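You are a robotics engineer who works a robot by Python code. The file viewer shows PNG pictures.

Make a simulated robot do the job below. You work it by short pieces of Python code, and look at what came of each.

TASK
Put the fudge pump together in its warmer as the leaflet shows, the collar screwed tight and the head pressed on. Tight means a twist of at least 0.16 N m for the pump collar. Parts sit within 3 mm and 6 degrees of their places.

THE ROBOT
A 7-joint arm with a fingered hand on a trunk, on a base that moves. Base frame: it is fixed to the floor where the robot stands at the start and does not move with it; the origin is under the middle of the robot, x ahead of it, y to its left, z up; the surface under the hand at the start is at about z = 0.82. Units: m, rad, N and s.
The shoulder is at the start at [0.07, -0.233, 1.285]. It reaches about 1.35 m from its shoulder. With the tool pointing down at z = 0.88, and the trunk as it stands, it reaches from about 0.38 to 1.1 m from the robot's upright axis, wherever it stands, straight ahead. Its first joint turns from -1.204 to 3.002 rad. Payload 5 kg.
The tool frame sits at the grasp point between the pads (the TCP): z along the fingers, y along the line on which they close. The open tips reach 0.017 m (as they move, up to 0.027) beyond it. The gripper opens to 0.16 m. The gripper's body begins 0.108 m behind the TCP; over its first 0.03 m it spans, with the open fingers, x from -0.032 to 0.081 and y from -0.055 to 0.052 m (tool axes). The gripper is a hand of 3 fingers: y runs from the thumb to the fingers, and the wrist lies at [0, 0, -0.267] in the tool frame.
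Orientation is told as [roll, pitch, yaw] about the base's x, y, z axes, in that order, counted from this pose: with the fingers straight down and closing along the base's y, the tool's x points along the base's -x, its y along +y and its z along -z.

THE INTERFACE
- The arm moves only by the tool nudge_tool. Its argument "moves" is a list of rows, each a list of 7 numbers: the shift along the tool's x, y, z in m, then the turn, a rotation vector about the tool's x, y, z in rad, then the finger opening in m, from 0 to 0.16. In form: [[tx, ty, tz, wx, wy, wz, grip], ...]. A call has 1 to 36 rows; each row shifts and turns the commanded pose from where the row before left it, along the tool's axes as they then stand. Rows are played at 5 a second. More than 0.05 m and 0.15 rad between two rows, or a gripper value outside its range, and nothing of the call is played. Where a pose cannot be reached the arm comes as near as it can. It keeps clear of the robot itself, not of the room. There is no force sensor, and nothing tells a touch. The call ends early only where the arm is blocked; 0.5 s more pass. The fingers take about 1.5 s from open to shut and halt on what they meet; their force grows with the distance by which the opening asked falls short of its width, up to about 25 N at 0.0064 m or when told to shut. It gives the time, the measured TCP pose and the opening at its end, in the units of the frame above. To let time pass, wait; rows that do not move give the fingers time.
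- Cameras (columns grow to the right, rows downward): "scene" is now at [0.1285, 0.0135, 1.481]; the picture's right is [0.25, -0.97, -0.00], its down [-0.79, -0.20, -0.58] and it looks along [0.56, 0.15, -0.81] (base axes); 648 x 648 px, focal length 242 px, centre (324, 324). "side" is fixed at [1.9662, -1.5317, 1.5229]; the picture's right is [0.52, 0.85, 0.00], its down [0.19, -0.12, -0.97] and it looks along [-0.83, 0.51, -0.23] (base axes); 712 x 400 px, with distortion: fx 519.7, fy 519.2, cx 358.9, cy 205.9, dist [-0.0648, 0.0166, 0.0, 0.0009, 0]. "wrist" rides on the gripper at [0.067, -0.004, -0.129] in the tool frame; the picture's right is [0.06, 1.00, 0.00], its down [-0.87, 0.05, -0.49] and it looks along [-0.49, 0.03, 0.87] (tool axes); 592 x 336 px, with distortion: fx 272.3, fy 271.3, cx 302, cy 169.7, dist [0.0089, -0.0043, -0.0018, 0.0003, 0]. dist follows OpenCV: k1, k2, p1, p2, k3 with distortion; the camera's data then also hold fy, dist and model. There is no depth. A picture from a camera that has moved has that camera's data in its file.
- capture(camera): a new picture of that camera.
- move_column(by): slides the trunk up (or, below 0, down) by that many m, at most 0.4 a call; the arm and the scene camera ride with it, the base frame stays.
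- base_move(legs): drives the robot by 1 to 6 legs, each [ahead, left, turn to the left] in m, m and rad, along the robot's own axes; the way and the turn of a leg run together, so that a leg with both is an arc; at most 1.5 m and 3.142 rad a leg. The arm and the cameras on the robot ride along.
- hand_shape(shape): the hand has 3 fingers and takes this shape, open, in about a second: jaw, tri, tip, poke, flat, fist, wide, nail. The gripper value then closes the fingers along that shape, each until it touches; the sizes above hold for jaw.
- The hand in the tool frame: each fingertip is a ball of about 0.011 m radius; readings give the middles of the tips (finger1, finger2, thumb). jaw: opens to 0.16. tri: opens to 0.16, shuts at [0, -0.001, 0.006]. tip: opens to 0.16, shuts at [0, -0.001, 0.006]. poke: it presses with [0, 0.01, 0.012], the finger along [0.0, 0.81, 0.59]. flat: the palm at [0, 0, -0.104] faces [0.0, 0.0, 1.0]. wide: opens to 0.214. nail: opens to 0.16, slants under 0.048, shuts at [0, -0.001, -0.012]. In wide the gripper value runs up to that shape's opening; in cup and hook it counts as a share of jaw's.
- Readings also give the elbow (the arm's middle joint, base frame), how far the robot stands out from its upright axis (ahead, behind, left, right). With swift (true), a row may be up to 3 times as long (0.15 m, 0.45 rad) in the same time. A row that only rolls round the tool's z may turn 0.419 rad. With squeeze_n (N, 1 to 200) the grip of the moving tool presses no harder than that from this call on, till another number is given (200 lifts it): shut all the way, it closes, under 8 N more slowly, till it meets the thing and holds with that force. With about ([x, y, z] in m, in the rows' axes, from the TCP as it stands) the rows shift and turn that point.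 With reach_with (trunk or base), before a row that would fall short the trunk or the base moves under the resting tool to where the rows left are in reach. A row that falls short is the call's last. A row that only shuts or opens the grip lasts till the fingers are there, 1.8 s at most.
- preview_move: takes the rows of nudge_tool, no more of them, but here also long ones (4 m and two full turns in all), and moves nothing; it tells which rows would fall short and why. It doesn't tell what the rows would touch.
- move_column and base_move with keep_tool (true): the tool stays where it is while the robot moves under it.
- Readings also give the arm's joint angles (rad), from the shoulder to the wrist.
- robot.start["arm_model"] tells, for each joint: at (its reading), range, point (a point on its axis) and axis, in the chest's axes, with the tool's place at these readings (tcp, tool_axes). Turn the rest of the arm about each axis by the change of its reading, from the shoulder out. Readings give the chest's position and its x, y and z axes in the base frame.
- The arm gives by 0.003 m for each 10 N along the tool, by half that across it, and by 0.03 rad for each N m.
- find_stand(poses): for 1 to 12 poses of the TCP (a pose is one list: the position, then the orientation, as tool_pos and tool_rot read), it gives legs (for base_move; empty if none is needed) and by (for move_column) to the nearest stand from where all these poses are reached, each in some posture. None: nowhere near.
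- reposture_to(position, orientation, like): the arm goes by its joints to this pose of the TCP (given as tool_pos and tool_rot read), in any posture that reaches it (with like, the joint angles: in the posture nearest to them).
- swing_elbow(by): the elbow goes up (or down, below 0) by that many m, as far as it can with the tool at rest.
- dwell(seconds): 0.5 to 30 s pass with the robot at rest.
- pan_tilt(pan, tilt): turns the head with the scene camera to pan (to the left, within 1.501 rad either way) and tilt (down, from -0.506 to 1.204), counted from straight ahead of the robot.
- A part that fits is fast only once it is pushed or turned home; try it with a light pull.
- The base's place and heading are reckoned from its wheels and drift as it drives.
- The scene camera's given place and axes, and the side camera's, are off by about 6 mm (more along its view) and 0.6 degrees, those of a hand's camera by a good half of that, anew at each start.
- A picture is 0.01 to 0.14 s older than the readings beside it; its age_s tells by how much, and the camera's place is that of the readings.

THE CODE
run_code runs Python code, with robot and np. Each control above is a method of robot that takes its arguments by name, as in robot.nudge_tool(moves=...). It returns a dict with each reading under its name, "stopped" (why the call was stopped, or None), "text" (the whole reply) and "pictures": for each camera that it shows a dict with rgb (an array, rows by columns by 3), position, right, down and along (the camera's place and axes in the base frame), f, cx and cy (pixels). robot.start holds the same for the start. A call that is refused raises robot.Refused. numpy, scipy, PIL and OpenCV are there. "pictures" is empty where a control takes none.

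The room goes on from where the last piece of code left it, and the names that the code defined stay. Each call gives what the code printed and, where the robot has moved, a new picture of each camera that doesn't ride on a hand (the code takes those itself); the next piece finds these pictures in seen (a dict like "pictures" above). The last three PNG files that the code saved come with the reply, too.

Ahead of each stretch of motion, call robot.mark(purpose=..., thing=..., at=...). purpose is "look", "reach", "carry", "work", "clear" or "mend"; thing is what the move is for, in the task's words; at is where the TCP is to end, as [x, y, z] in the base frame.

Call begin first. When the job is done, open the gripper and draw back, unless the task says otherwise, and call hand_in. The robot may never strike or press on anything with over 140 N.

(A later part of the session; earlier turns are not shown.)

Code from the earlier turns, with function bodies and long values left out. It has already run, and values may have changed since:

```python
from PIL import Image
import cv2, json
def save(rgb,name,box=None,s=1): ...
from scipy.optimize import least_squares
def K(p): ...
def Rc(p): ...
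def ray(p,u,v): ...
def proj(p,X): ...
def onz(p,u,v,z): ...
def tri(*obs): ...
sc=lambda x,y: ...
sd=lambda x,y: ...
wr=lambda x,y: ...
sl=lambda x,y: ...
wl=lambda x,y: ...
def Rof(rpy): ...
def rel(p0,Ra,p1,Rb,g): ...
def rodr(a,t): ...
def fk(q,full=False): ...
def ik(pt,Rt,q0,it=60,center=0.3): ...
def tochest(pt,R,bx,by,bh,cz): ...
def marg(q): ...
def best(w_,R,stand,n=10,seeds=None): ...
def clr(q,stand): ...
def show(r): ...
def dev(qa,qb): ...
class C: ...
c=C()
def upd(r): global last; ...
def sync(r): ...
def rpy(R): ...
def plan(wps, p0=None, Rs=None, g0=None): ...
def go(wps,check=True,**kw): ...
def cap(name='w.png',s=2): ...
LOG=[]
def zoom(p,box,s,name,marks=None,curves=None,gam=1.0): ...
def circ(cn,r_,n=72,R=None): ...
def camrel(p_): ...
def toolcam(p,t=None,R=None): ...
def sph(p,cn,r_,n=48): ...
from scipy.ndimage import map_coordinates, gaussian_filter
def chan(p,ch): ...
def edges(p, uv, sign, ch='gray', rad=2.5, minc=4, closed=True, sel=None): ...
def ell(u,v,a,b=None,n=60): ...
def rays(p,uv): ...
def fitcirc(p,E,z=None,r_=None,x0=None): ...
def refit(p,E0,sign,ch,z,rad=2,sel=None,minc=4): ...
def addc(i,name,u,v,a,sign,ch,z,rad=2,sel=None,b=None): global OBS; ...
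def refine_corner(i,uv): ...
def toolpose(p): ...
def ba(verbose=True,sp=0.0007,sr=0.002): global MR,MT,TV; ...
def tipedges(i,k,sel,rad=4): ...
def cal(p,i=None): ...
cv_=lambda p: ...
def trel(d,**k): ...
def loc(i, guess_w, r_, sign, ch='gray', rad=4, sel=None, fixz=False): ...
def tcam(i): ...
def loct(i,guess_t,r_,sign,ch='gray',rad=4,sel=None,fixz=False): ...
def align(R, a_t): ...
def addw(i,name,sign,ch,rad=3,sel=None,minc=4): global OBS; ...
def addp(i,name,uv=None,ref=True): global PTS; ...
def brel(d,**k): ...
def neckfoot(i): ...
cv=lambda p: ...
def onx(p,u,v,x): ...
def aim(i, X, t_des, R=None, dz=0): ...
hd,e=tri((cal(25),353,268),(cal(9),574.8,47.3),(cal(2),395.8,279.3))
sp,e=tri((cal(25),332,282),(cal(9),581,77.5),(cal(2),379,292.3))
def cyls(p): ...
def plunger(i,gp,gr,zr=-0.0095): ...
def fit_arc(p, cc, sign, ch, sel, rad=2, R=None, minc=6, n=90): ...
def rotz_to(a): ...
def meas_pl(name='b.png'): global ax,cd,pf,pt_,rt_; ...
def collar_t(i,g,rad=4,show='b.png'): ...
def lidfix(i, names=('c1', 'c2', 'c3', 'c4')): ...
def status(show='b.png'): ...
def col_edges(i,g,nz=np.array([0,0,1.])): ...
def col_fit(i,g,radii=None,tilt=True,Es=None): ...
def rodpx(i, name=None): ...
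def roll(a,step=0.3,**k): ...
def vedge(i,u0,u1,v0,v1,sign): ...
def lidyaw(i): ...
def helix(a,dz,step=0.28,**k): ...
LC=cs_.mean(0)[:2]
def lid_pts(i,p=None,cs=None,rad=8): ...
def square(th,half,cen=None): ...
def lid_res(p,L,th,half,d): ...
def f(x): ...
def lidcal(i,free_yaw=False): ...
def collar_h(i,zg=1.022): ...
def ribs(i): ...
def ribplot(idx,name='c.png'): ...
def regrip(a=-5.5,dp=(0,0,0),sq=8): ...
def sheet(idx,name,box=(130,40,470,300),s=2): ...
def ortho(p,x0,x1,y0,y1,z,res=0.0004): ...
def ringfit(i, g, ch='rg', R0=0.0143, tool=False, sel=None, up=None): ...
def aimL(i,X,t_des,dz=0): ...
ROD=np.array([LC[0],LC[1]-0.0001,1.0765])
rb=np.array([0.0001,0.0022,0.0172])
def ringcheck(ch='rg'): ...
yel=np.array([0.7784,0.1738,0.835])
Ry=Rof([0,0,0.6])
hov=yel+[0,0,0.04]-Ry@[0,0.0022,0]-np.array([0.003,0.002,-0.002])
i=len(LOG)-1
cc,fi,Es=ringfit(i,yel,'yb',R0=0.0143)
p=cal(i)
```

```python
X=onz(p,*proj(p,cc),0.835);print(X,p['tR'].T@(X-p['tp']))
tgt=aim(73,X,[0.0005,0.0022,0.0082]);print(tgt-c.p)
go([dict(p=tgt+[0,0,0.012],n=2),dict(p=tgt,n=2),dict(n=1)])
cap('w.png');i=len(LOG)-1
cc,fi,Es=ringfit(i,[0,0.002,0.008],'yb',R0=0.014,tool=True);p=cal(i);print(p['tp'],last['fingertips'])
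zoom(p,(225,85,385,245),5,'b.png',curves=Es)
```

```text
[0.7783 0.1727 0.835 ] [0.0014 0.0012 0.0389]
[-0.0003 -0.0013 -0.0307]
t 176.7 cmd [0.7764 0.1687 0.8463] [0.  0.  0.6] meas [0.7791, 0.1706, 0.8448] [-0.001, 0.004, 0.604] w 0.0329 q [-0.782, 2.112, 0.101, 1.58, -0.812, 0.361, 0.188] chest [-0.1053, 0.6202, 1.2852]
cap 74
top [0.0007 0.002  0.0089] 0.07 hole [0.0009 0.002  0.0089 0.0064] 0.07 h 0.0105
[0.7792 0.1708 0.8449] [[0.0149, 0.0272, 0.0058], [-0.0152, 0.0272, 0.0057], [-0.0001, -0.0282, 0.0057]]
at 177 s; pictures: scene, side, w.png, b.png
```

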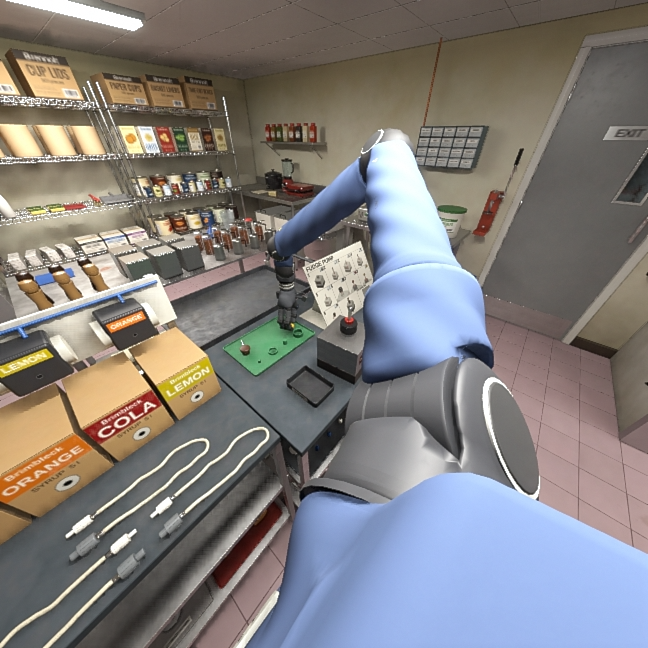

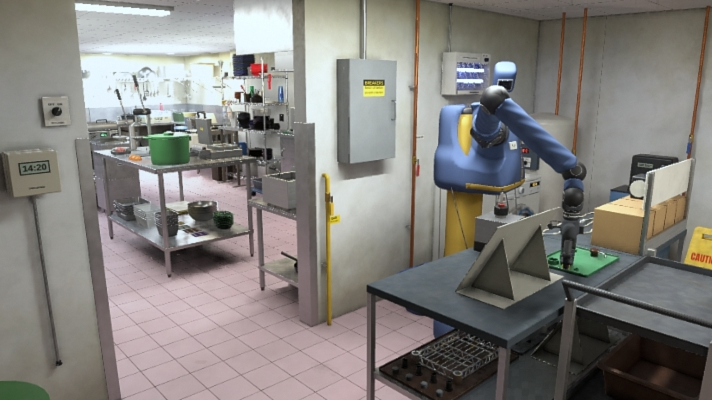

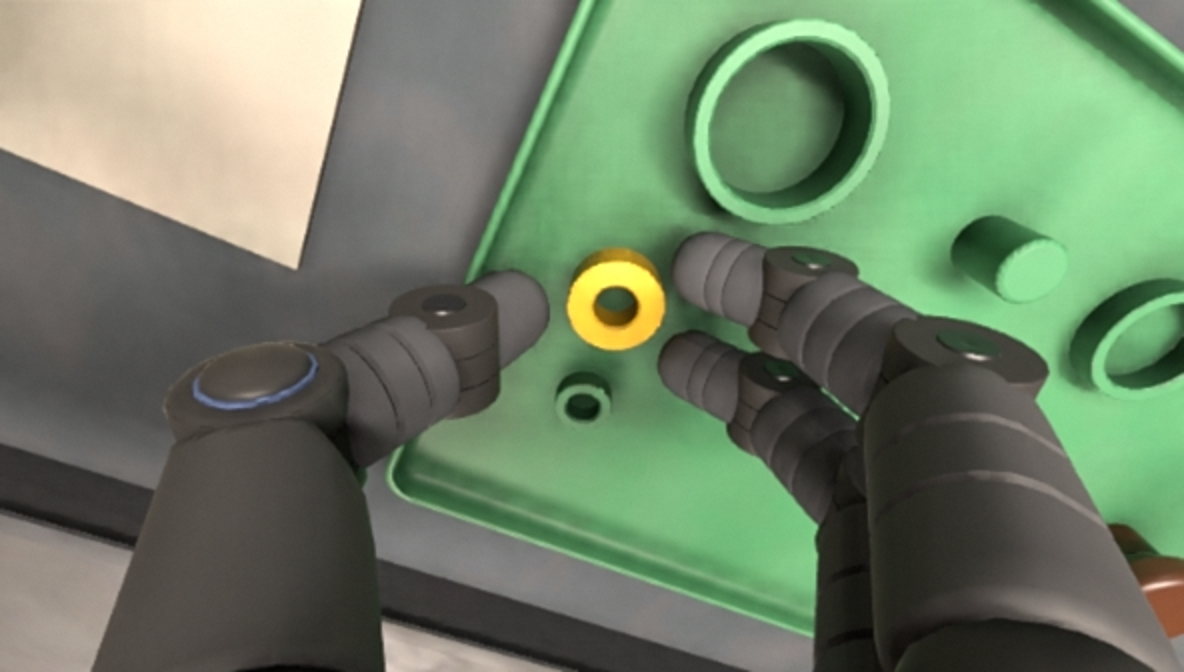

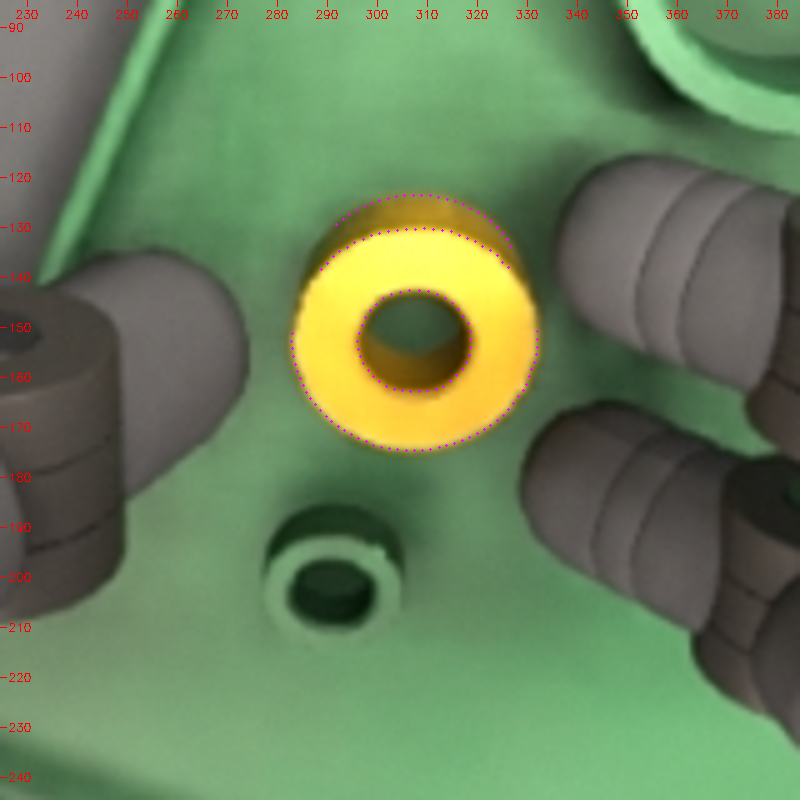

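```python
w_=trel([0.0003,0,0.0034],n=1);w_['g']=0.028
go([w_,dict(g=0.0,n=1)],squeeze_n=5)
cap(None);i=len(LOG)-1
cc,fi,Es=ringfit(i,[0.0,0.0022,0.007],'yb',R0=0.014,tool=True,sel=lambda q:q[0]<322 and q[0]>288);print(cal(i)['tp'],last['fingertips'])
if cc[2]<0.0078 and last['width']>0.016:
    robot.mark(purpose='carry',thing='yellow ring',at=[0.470,0.119,1.044])
    go([brel([0,0,0.016],n=2),brel([-0.004,0.002,0.05],n=2)])
    cap(None);i=len(LOG)-1
    cc,fi,Es=ringfit(i,[0.0,0.0022,0.007],'yb',R0=0.014,tool=True,sel=lambda q:q[0]<320 and q[0]>291);print(last['fingertips'])
zoom(cal(i),(225,85,385,245),5,'b.png',curves=Es)
```

```text
t 178.0 cmd [0.7761 0.1685 0.8429] [0.  0.  0.6] meas [0.7793, 0.1706, 0.842] [-0.001, 0.003, 0.604] w 0.0267 q [-0.787, 2.11, 0.101, 1.581, -0.808, 0.356, 0.188] chest [-0.1054, 0.6199, 1.2851]
cap 75
top [-0.0002  0.0027  0.0053] 0.07 hole [-0.0001  0.0026  0.0053  0.0065] 0.16 h 0.0104
[0.7789 0.1704 0.841 ] [[0.0144, 0.0223, 0.0052], [-0.0142, 0.0226, 0.005], [0.0, -0.0208, 0.0044]]
t 179.3 cmd [0.7721 0.1705 0.8929] [0.  0.  0.6] meas [0.7748, 0.1731, 0.8909] [0.001, 0.003, 0.604] w 0.0222 q [-0.674, 2.115, 0.066, 1.616, -0.873, 0.382, 0.182] chest [-0.1057, 0.6201, 1.2851]
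cap 76
top [-0.0011  0.0023  0.0076] 0.14 hole [-0.001   0.0023  0.0076  0.0066] 0.23 h 0.0115
[[0.0154, 0.0193, 0.0058], [-0.0156, 0.0197, 0.0064], [0.0004, -0.0202, 0.0038]]
at 179 s; pictures: scene, side, b.png
```

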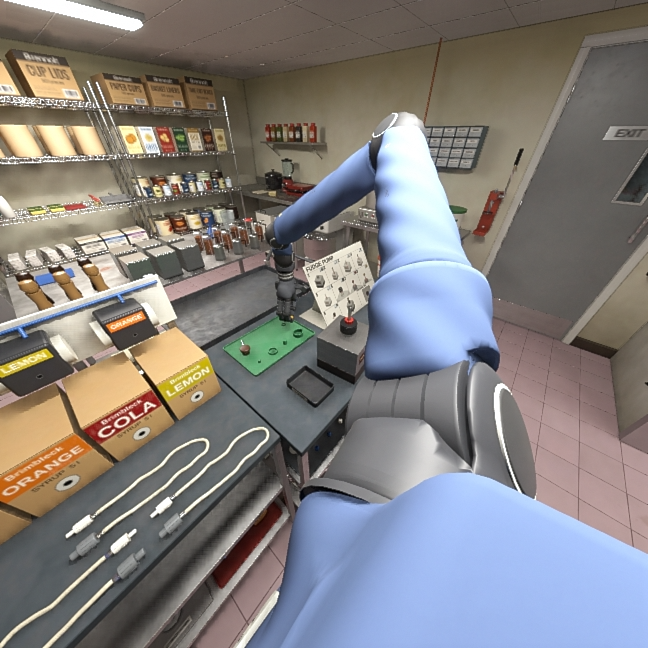

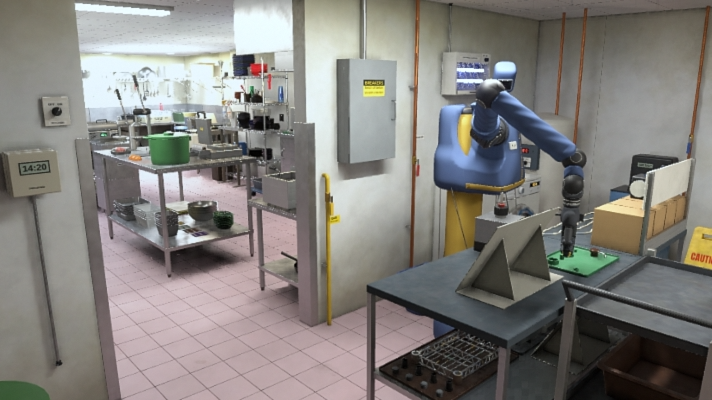

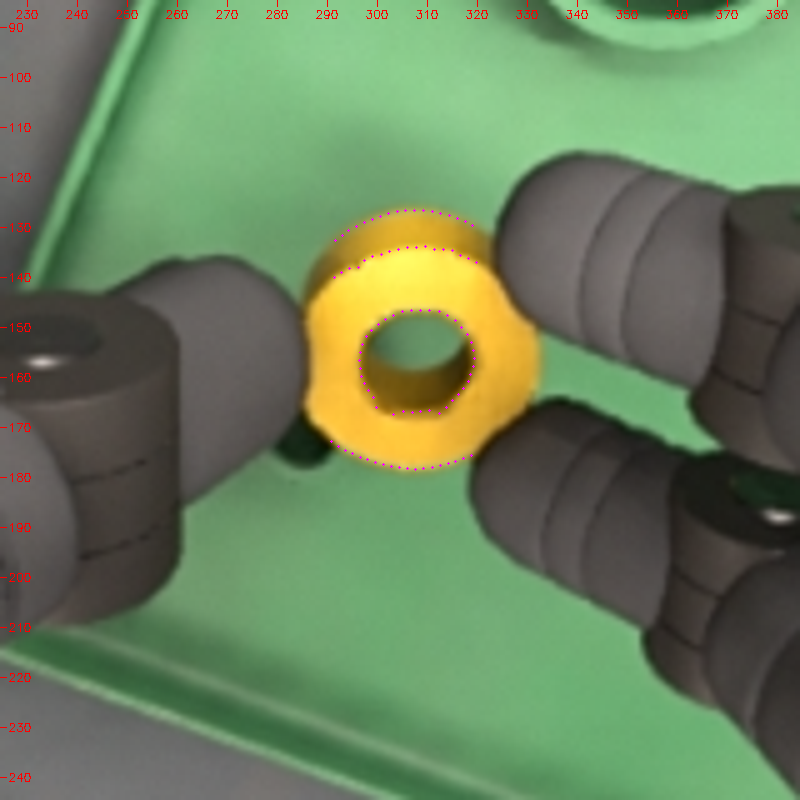

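```python
rb=np.array([0.0,0.0022,0.0163])
hov=np.array([LC[0],LC[1],1.100])-Ry@[rb[0],rb[1],0]-np.array([0.0027,0.0003,-0.0012])
go([dict(p=[0.745,0.172,0.955],v=0.036),dict(p=[0.61,0.152,1.09],v=0.04),dict(p=hov+[0.04,0.01,0.028],v=0.04),dict(p=hov+[0.004,0.001,0.02],n=2),dict(p=hov,n=2),dict(n=1)])
i=ringcheck()
```

```text
t 182.4 cmd [0.4688 0.1171 1.1012] [0.  0.  0.6] meas [0.4724, 0.1151, 1.0992] [0.001, 0.003, 0.604] w 0.0223 q [0.463, 2.279, -0.656, 2.218, -1.114, 0.438, 0.141] chest [-0.1087, 0.6193, 1.2842]
cap 77
tp [0.4725 0.1169 1.0985] [ 0.0002  0.0005 -0.0008  0.0002 -0.0002 -0.    ] [(0, 20), (1, 24), (2, 8), (3, 34)] rod in tool [0.0006 0.0031 0.022 ] tilt [-0.0019 -0.0019  1.    ]
at 182 s; pictures: scene, side, b.png
```

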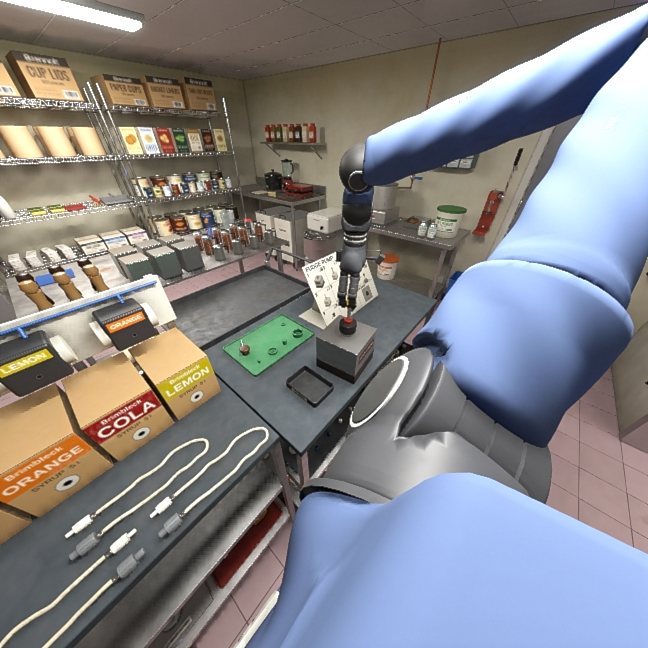

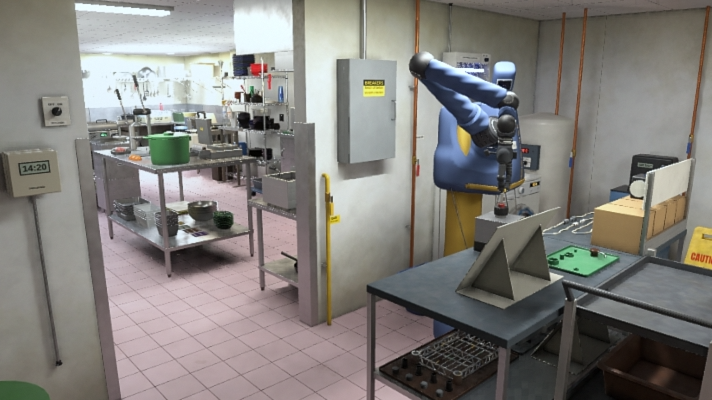

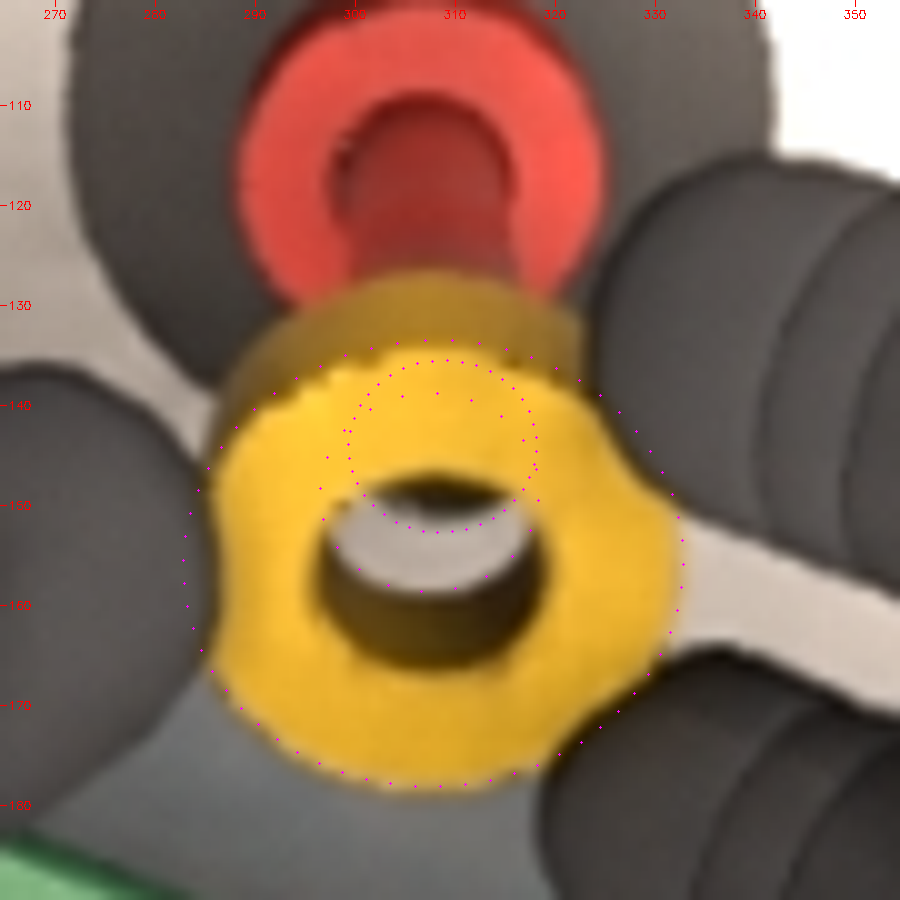

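```python
go([trel([0.0008,0.001,0.002],n=1),trel([0.0008,0.001,0.005],n=1),trel([0.0008,0.001,0.0115],n=2)])
i=ringcheck()
```

```text
t 183.5 cmd [0.4676 0.1175 1.0897] [0.  0.  0.6] meas [0.4718, 0.1168, 1.0892] [0.001, 0.003, 0.604] w 0.0223 q [0.466, 2.271, -0.674, 2.227, -1.107, 0.419, 0.147] chest [-0.1091, 0.6195, 1.2842]
cap 78
tp [0.47   0.1172 1.0883] [-0.0001  0.0001 -0.0001 -0.     -0.0002 -0.0004] [(0, 21), (1, 22), (2, 12), (3, 35)] rod in tool [-0.0013  0.0015  0.0118] tilt [-0.0028 -0.0027  1.    ]
at 184 s; pictures: scene, side, b.png
```

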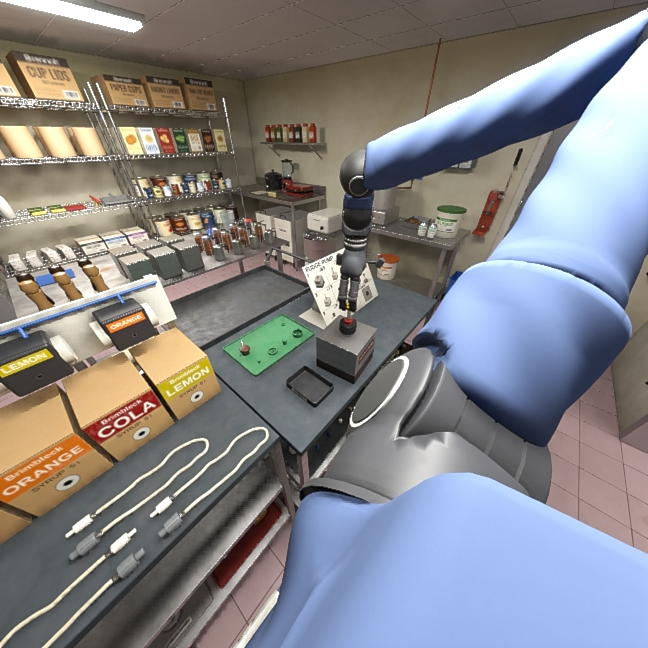

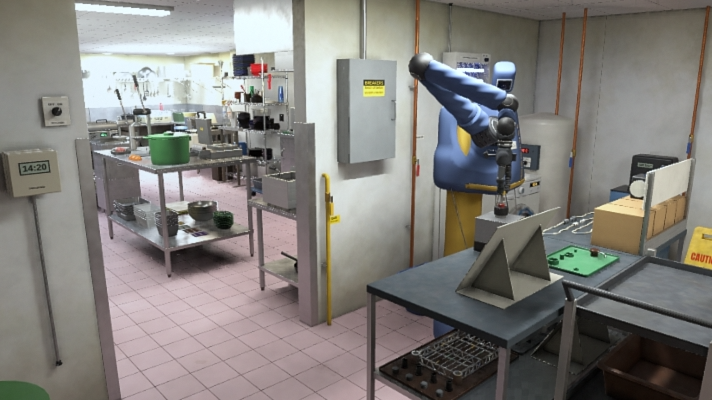

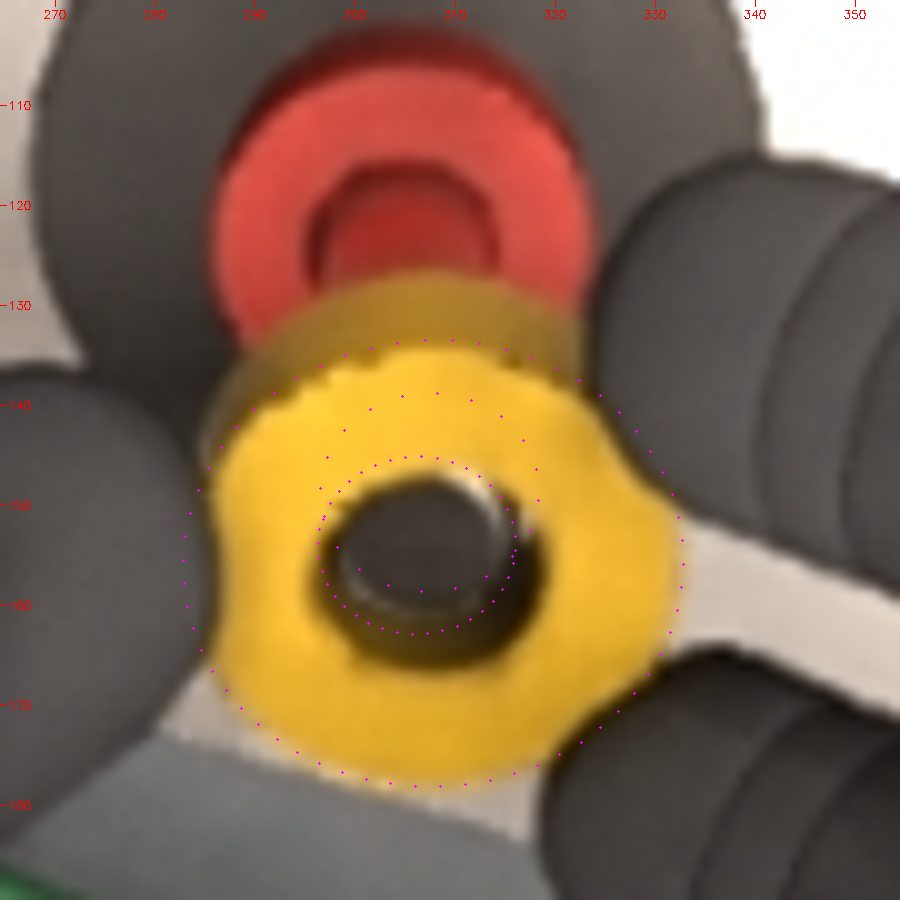

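```python
go([trel([-0.0009,-0.0004,0.008],n=1),trel([-0.0009,-0.0004,0.037],n=2),trel([-0.0009,-0.0004,0.0455],n=2)])
i=ringcheck();p=lidcal(i);print(p['tR'].T@(np.r_[LC,1.0248]-p['tp']))
zoom(p,(225,85,385,265),5,'b.png',curves=[proj(p,circ(ROD,0.00575,40)),proj(p,circ([LC[0],LC[1],1.0143],0.029,90)),proj(tcam(i),circ(rb-[0,0,0.0105],0.014,60))])
# head: stored views
for j,n in ((68,'a.png'),(44,'c.png')):
    q=cal(j);u=proj(q,hd);print(j,u,hd,sp)
    x0=int(min(max(u[0]-75,0),592-150));y0=int(min(max(u[1]-60,0),336-150))
    zoom(q,(x0,y0,x0+150,y0+150),6,n,gam=0.7)
```

```text
t 184.9 cmd [0.4685 0.1177 1.0442] [0.  0.  0.6] meas [0.4711, 0.1187, 1.0451] [0.001, 0.003, 0.604] w 0.022 q [0.447, 2.222, -0.726, 2.238, -1.068, 0.337, 0.164] chest [-0.109, 0.6194, 1.2847]
cap 79
tp [0.471  0.1186 1.0442] [-0.0005 -0.0002 -0.0004  0.0002  0.0005 -0.0012] [(0, 18), (1, 15), (2, 20), (3, 32)] rod in tool [ 0.0004  0.0009 -0.0323] tilt [-0.0023 -0.0016  1.    ]
[0.0002 0.0009 0.0194]
68 [573.0009 128.7453] [0.7461 0.4019 0.8495] [0.7982 0.3934 0.8463]
44 [250.9623 241.084 ] [0.7461 0.4019 0.8495] [0.7982 0.3934 0.8463]
at 185 s; pictures: scene, side, b.png, a.png, c.png
```

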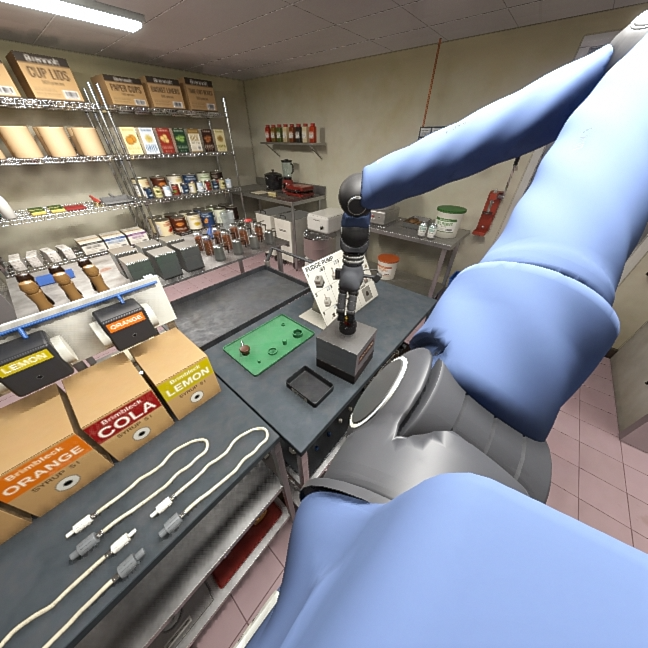

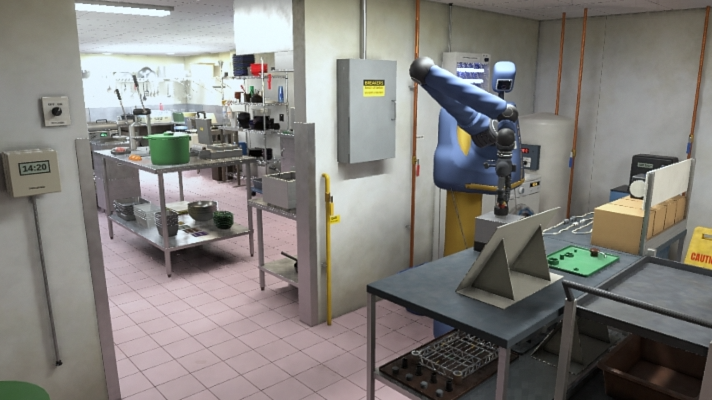

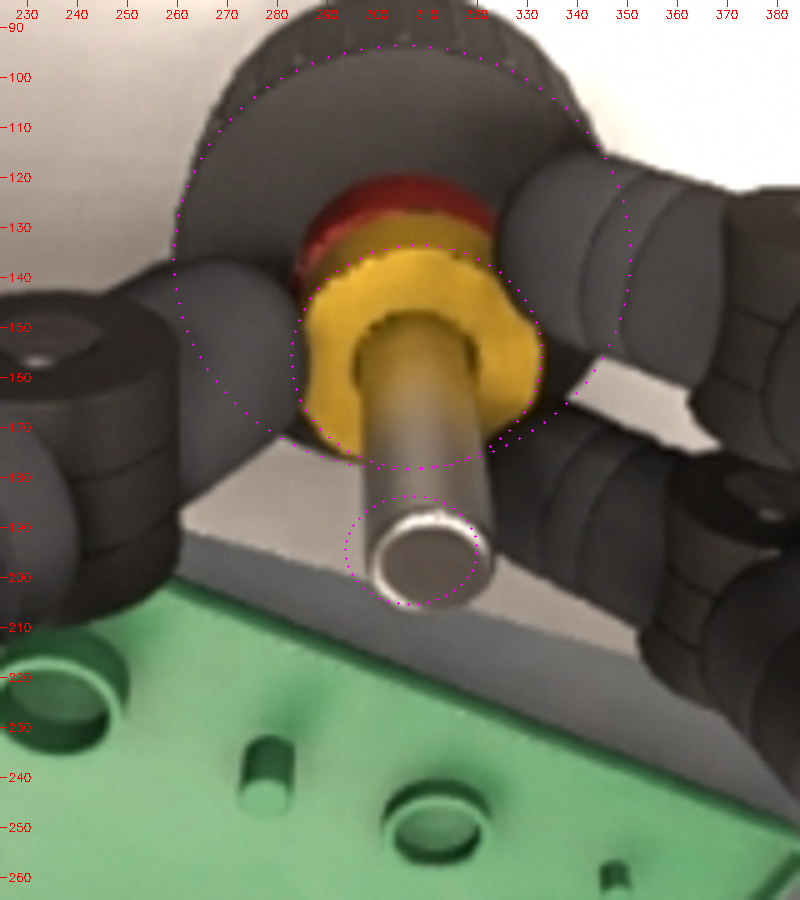

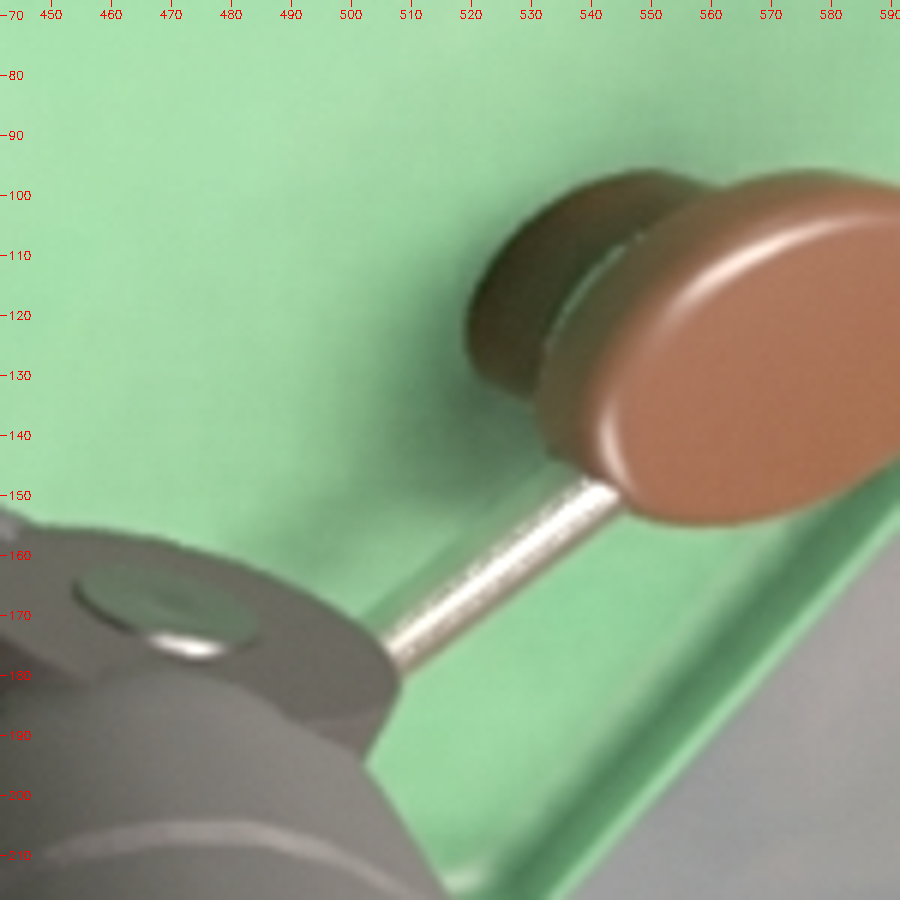

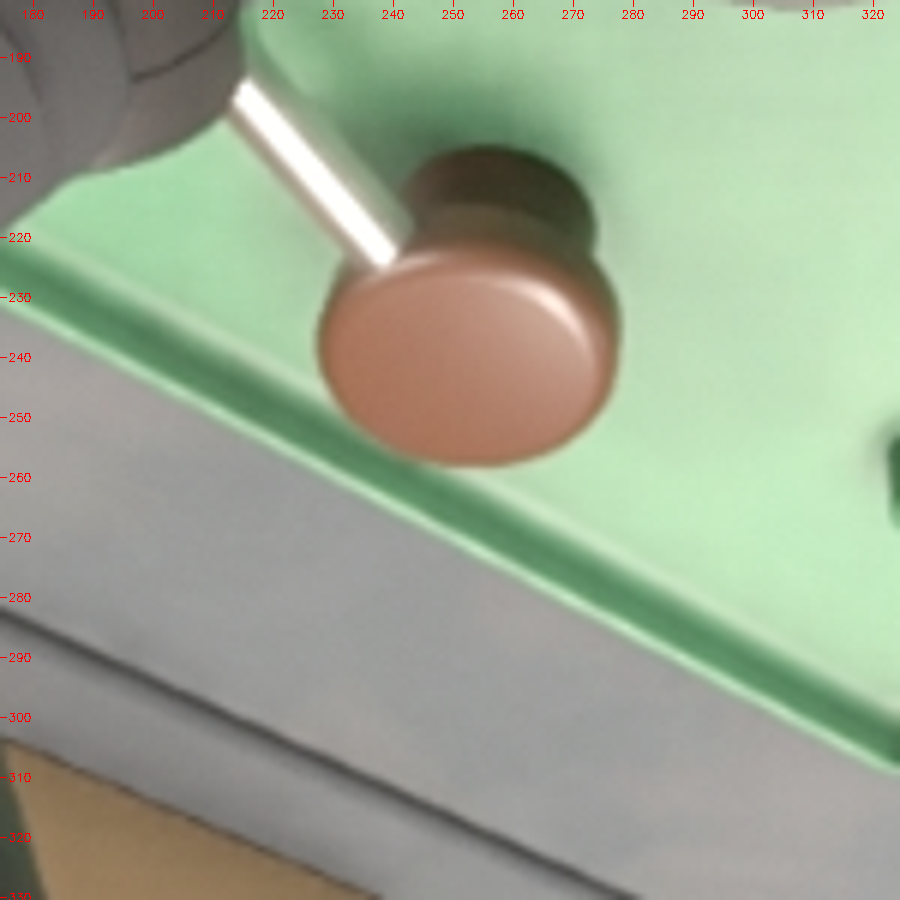

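```python
Image.fromarray(LOG[0]['rgb']).resize((1480,840),Image.BICUBIC).rotate(180).save('a.png')
Image.fromarray(LOG[1]['rgb']).resize((1480,840),Image.BICUBIC).rotate(180).save('b.png')
Image.fromarray(LOG[69]['rgb']).crop((0,80,260,336)).resize((1040,1024),Image.BICUBIC).rotate(180).save('c.png')
```

```text
at 185 s; pictures: a.png, b.png, c.png
```

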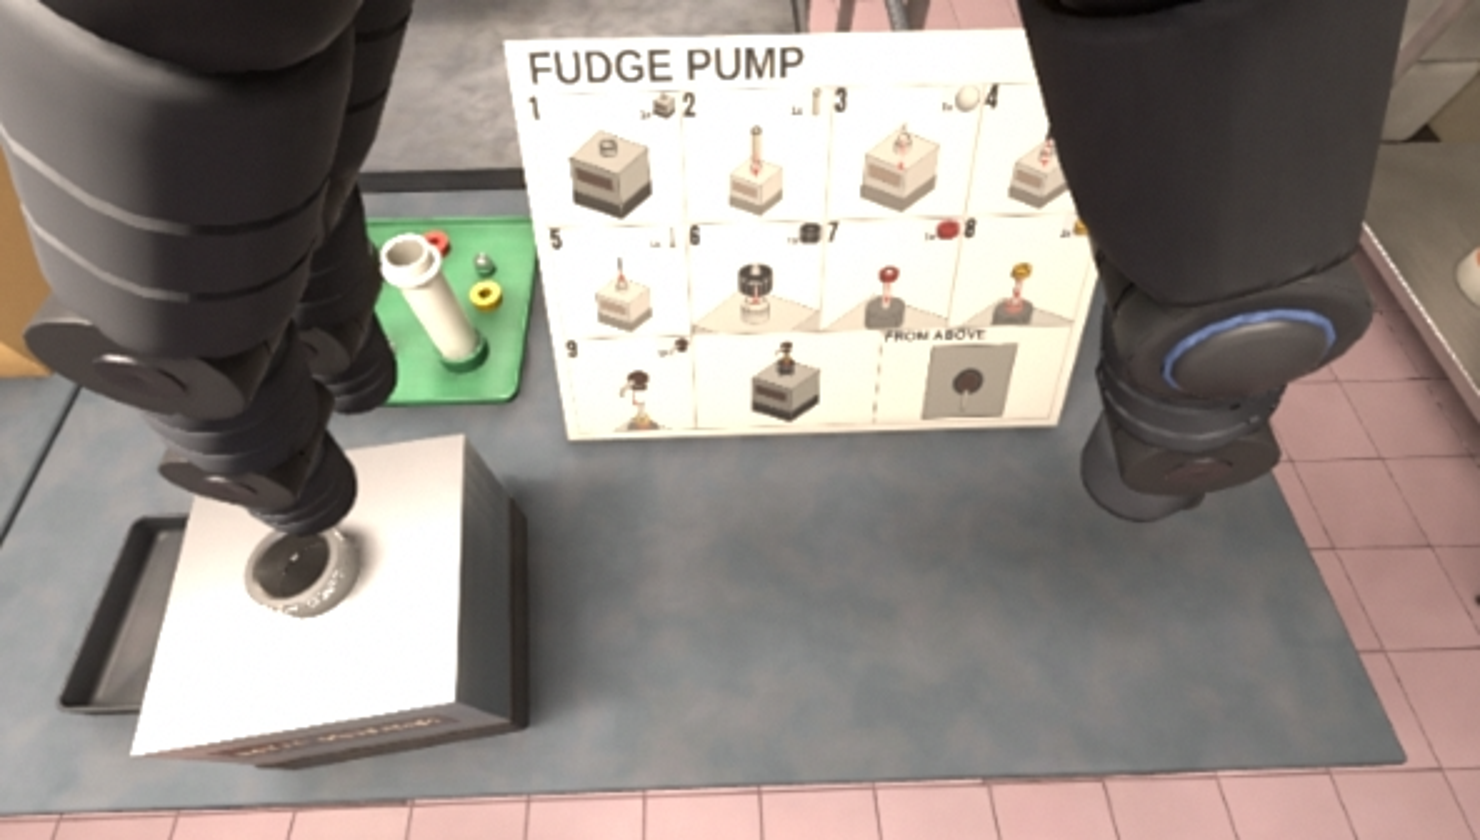

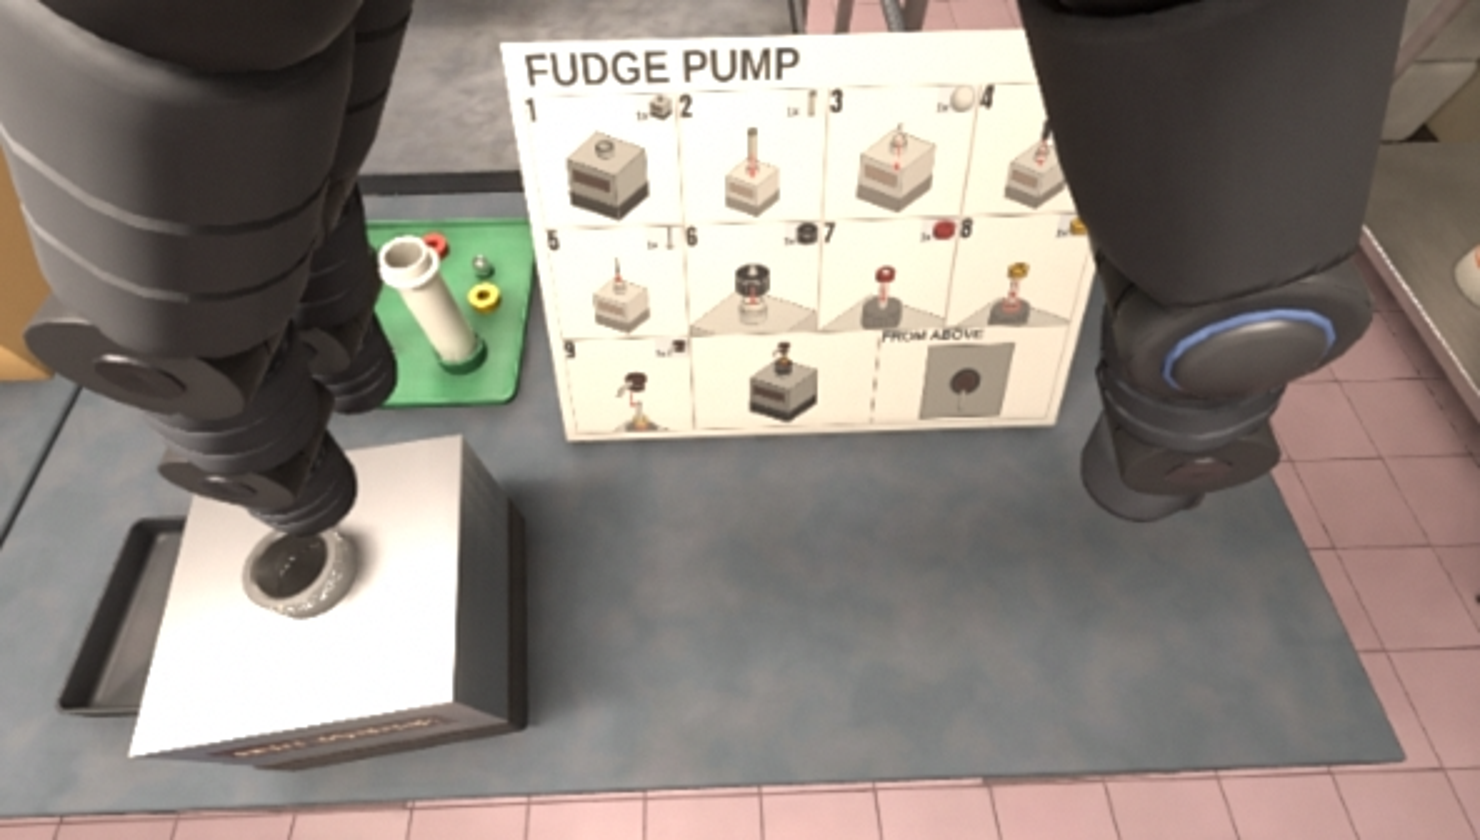

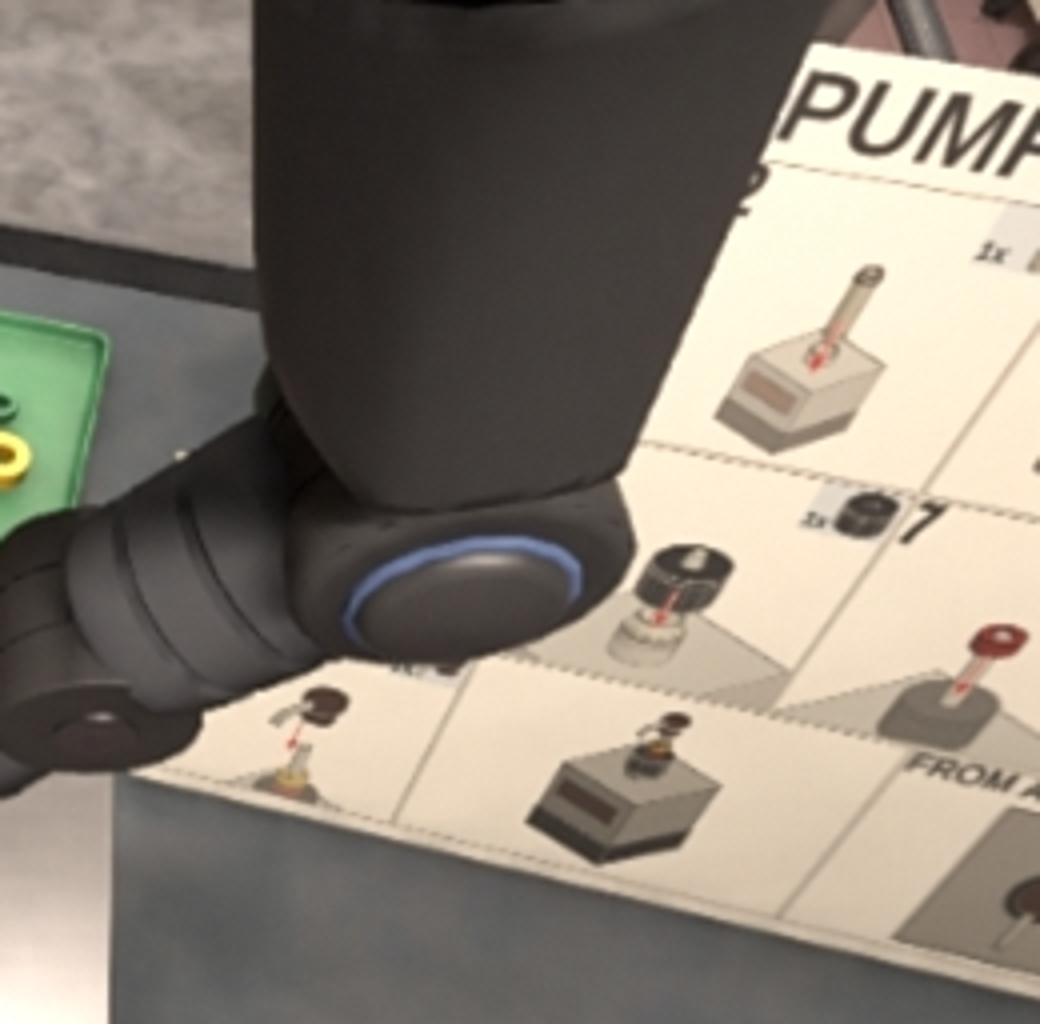

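```python
vis=[]
for j in range(len(LOG)):
    q=cal(j);t=Rc(q).T@(hd-q['position'])
    if t[2]<=0: continue
    u=proj(q,hd)
    if 5<u[0]<587 and 5<u[1]<331:
        px=np.asarray(q['rgb'])[int(u[1]),int(u[0])].astype(int)
        if px[0]>px[1]+20: vis.append(j);print(j,np.round(u),round(np.linalg.norm(t),3),px)
ims=[]
for j in vis[:12]:
    q=cal(j);u=proj(q,hd+[0.015,0,-0.01]);d=np.linalg.norm(hd-q['position']);h=int(0.07*272/d*1.2)
    im=Image.fromarray((255*(np.asarray(q['rgb'])/255.)**0.7).astype(np.uint8)).crop((int(u[0]-h),int(u[1]-h),int(u[0]+h),int(u[1]+h))).resize((360,360),Image.BICUBIC);a=np.array(im);cv2.putText(a,str(j),(5,20),0,0.7,(255,0,0),2);ims.append(a)
while len(ims)%4: ims.append(np.zeros_like(ims[0]))
Image.fromarray(np.vstack([np.hstack(ims[k:k+4]) for k in range(0,len(ims),4)])).save('a.png')
```

```text
2 [396. 279.] 0.599 [134  80  57]
9 [575.  48.] 0.579 [145  91  69]
10 [585.  52.] 0.569 [155  98  73]
24 [397. 292.] 0.557 [126  77  56]
25 [353. 268.] 0.524 [124  74  53]
26 [260. 257.] 0.305 [136  79  53]
27 [262. 285.] 0.285 [149  86  58]
28 [259. 285.] 0.282 [131  75  50]
33 [265. 270.] 0.526 [134  80  57]
34 [305. 200.] 0.287 [128  76  54]
35 [307. 223.] 0.26 [129  77  53]
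36 [307. 223.] 0.26 [122  72  50]
37 [306. 201.] 0.287 [97 75 66]
38 [261. 272.] 0.604 [130  78  54]
39 [263. 276.] 0.597 [135  80  56]
40 [262. 284.] 0.584 [124  73  51]
41 [261. 294.] 0.571 [117  67  46]
42 [261. 295.] 0.569 [129  76  52]
43 [223. 256.] 0.593 [130  76  53]
44 [251. 241.] 0.227 [153  98  75]
45 [240. 275.] 0.204 [149  92  68]
46 [227. 207.] 0.242 [161 110  89]
52 [ 15. 195.] 0.512 [130  75  51]
56 [310. 318.] 0.547 [121  72  51]
57 [265. 272.] 0.439 [171 135 129]
59 [310. 319.] 0.545 [128  76  53]
68 [573. 129.] 0.257 [143  83  57]
69 [363. 254.] 0.623 [130  78  57]
70 [366. 270.] 0.596 [136  83  60]
71 [367. 274.] 0.591 [126  76  55]
72 [374. 298.] 0.559 [130  78  55]
74 [577. 303.] 0.303 [140  86  61]
75 [582. 309.] 0.302 [135  78  53]
77 [329. 274.] 0.6 [125  75  53]
78 [328. 279.] 0.594 [126  76  54]
79 [330. 298.] 0.566 [122  72  52]
at 185 s; pictures: a.png
```

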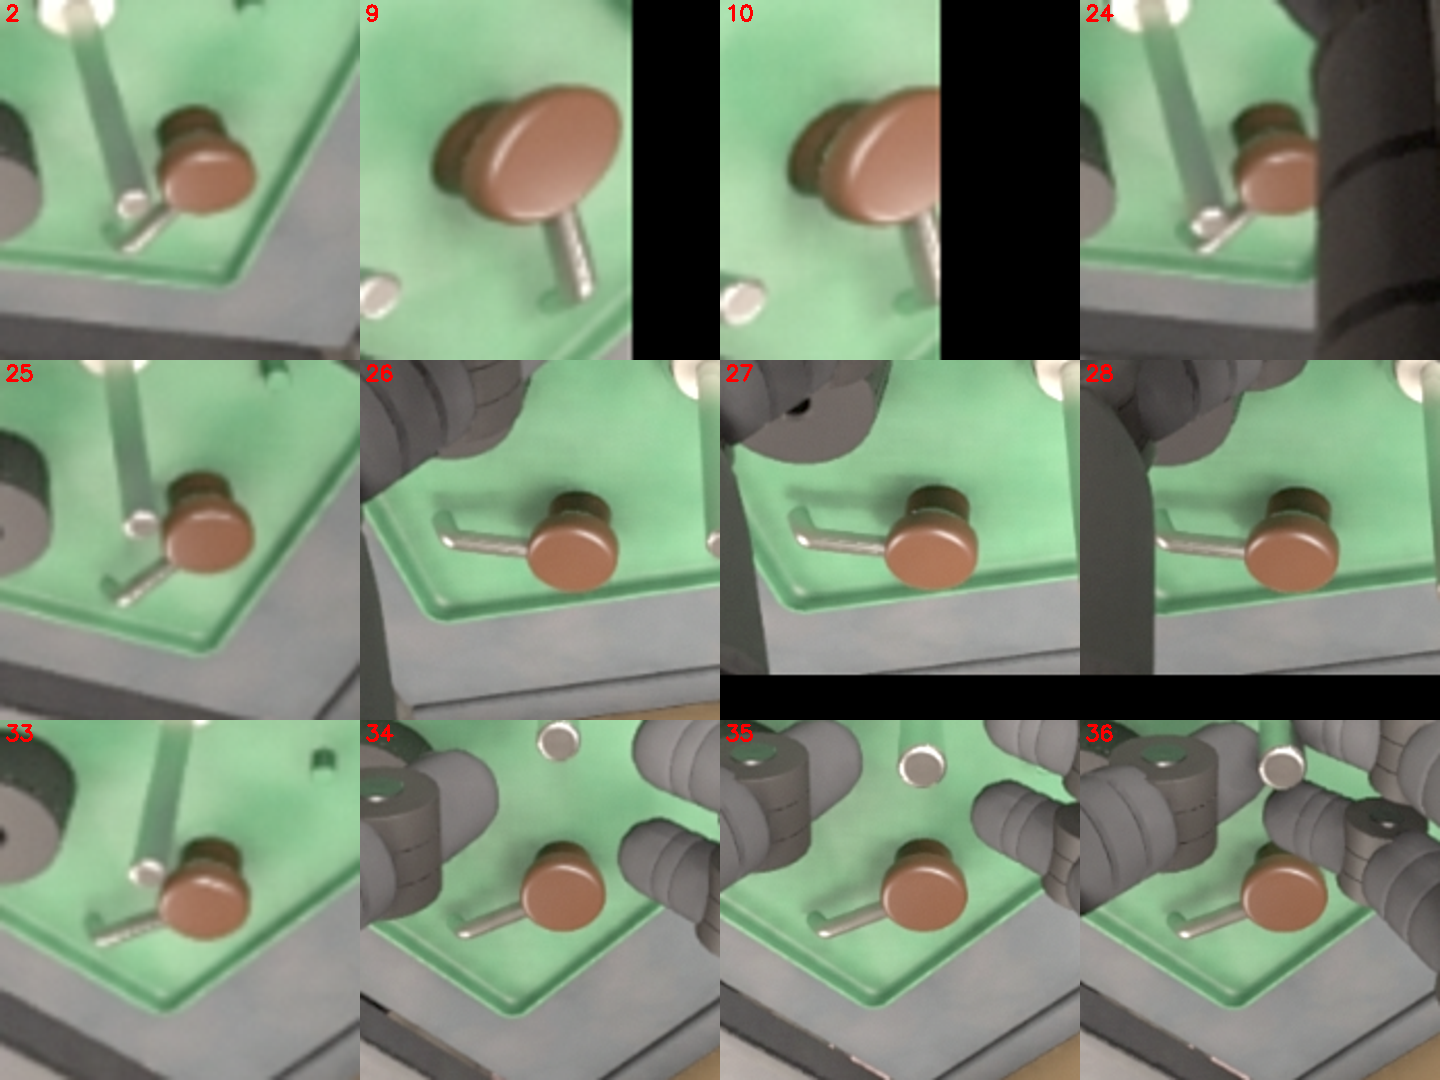

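```python
from scipy import ndimage as ndi
def brown_edge(q,seed,thr=-6):
    a=np.asarray(q['rgb']).astype(float);g=gaussian_filter((a[...,0]-a[...,1])/(a[...,0]+a[...,1]+20)*100,0.4)
    up=4;G=cv2.resize(g,None,fx=up,fy=up,interpolation=cv2.INTER_CUBIC)
    d=np.linalg.norm(seed-q['position']);u=proj(q,seed);h=0.05*272/d*1.5
    yy,xx=np.mgrid[:G.shape[0],:G.shape[1]];m=(G>thr)&(np.hypot(xx/up-u[0],yy/up-u[1])<h)
    lab,_=ndi.label(m);m=ndi.binary_fill_holes(lab==lab[int(u[1]*up),int(u[0]*up)])
    cs,_=cv2.findContours(m.astype(np.uint8),cv2.RETR_EXTERNAL,cv2.CHAIN_APPROX_NONE);P=max(cs,key=len)[::4,0].astype(float)
    return (P+0.5)/up-0.5
def head_sdf(r,z,m):
    z0,z1,zt,r1,r2,rf,rb_=m
    def rbox(r,z,R,za,zb,ft,fb):
        f=np.where(z>(za+zb)/2,ft,fb);a=r-(R-f);b=np.abs(z-(za+zb)/2)-((zb-za)/2-f)
        return np.hypot(np.maximum(a,0),np.maximum(b,0))+np.minimum(np.maximum(a,b),0)-f
    return np.minimum(rbox(r,z,r1,z1,zt,rf,rb_),rbox(r,z,r2,z0,z1+0.004,0.0,0.0005))
def sil_res(o,D,xy,m):
    zs=np.linspace(m[0]-0.004,m[2]+0.004,160);t=(zs[None,:]-o[2])/D[:,2:3]
    X=o[0]+t*D[:,0:1]-xy[0];Y=o[1]+t*D[:,1:2]-xy[1]
    return head_sdf(np.hypot(X,Y),zs[None,:]+0*X,m).min(1)
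HV=[26,27,35,44,45,46,68,74]
HE={j:brown_edge(cal(j),hd) for j in HV};HD={j:(cal(j)['position'],rays(cal(j),HE[j])@Rc(cal(j)).T) for j in HV}
def f(x):
    out=[]
    for k,j in enumerate(HV):
        d=x[9+3*k:12+3*k];out+=[sil_res(HD[j][0]+d,HD[j][1],x[:2],x[2:9])*1000/0.3,d*1000/0.8]
    return np.concatenate(out+[[(x[2]-0.8255)*1000/0.7,(x[8]-0.002)*1000/2]])
x0=np.r_[hd[0],hd[1],0.8255,0.84,0.853,0.019,0.014,0.003,0.002,np.zeros(3*len(HV))]
s=least_squares(f,x0,loss='cauchy',x_scale=0.001,f_scale=3);s=least_squares(f,s.x,loss='cauchy',x_scale=0.001)
print(np.round(s.x[:9],4));print(np.round(s.x[9:].reshape(-1,3)*1000,1))
HM=s.x[:9].copy()
ims=[]
for k,j in enumerate(HV):
    q=cal(j);q['position']=q['position']+s.x[9+3*k:12+3*k];u=proj(q,hd-[0,0,0.008]);h=45
    cur=[proj(q,circ([HM[0],HM[1],z],r_,50)) for z,r_ in((HM[2],HM[6]),(HM[3]+HM[8],HM[5]),(HM[4]-HM[7],HM[5]))]
    zoom(q,(int(u[0]-h),int(u[1]-h),int(u[0]+h),int(u[1]+h)),4,'t.png',curves=cur,gam=0.7);ims.append(np.array(Image.open('t.png')))
Image.fromarray(np.vstack([np.hstack(ims[k:k+4]) for k in range(0,8,4)])).save('a.png')
```

```text
Traceback (most recent call last):
  File "code119", line 25, in f
    d=x[9+3*k:12+3*k];out+=[sil_res(HD[j][0]+d,HD[j][1],x[:2],x[2:9])*1000/0.3,d*1000/0.8]
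                            ~~~~~~~^^^^^^^^^^^^^^^^^^^^^^^^^^^^^^^^^^
  File "code119", line 19, in sil_res
    return head_sdf(np.hypot(X,Y),zs[None,:]+0*X,m).min(1)
           ~~~~~~~~^^^^^^^^^^^^^^^^^^^^^^^^^^^^^^^^
  File "code119", line 15, in head_sdf
    return np.minimum(rbox(r,z,r1,z1,zt,rf,rb_),rbox(r,z,r2,z0,z1+0.004,0.0,0.0005))
                      ~~~~^^^^^^^^^^^^^^^^^^^^^
  File "code119", line 14, in rbox
    return np.hypot(np.maximum(a,0),np.maximum(b,0))+np.minimum(np.maximum(a,b),0)-f
           ~~~~~~~~^^^^^^^^^^^^^^^^^^^^^^^^^^^^^^^^^
<run_path>.BrokenOff: this piece has run for an hour
at 185 s; pictures: none, as the robot has not moved
```

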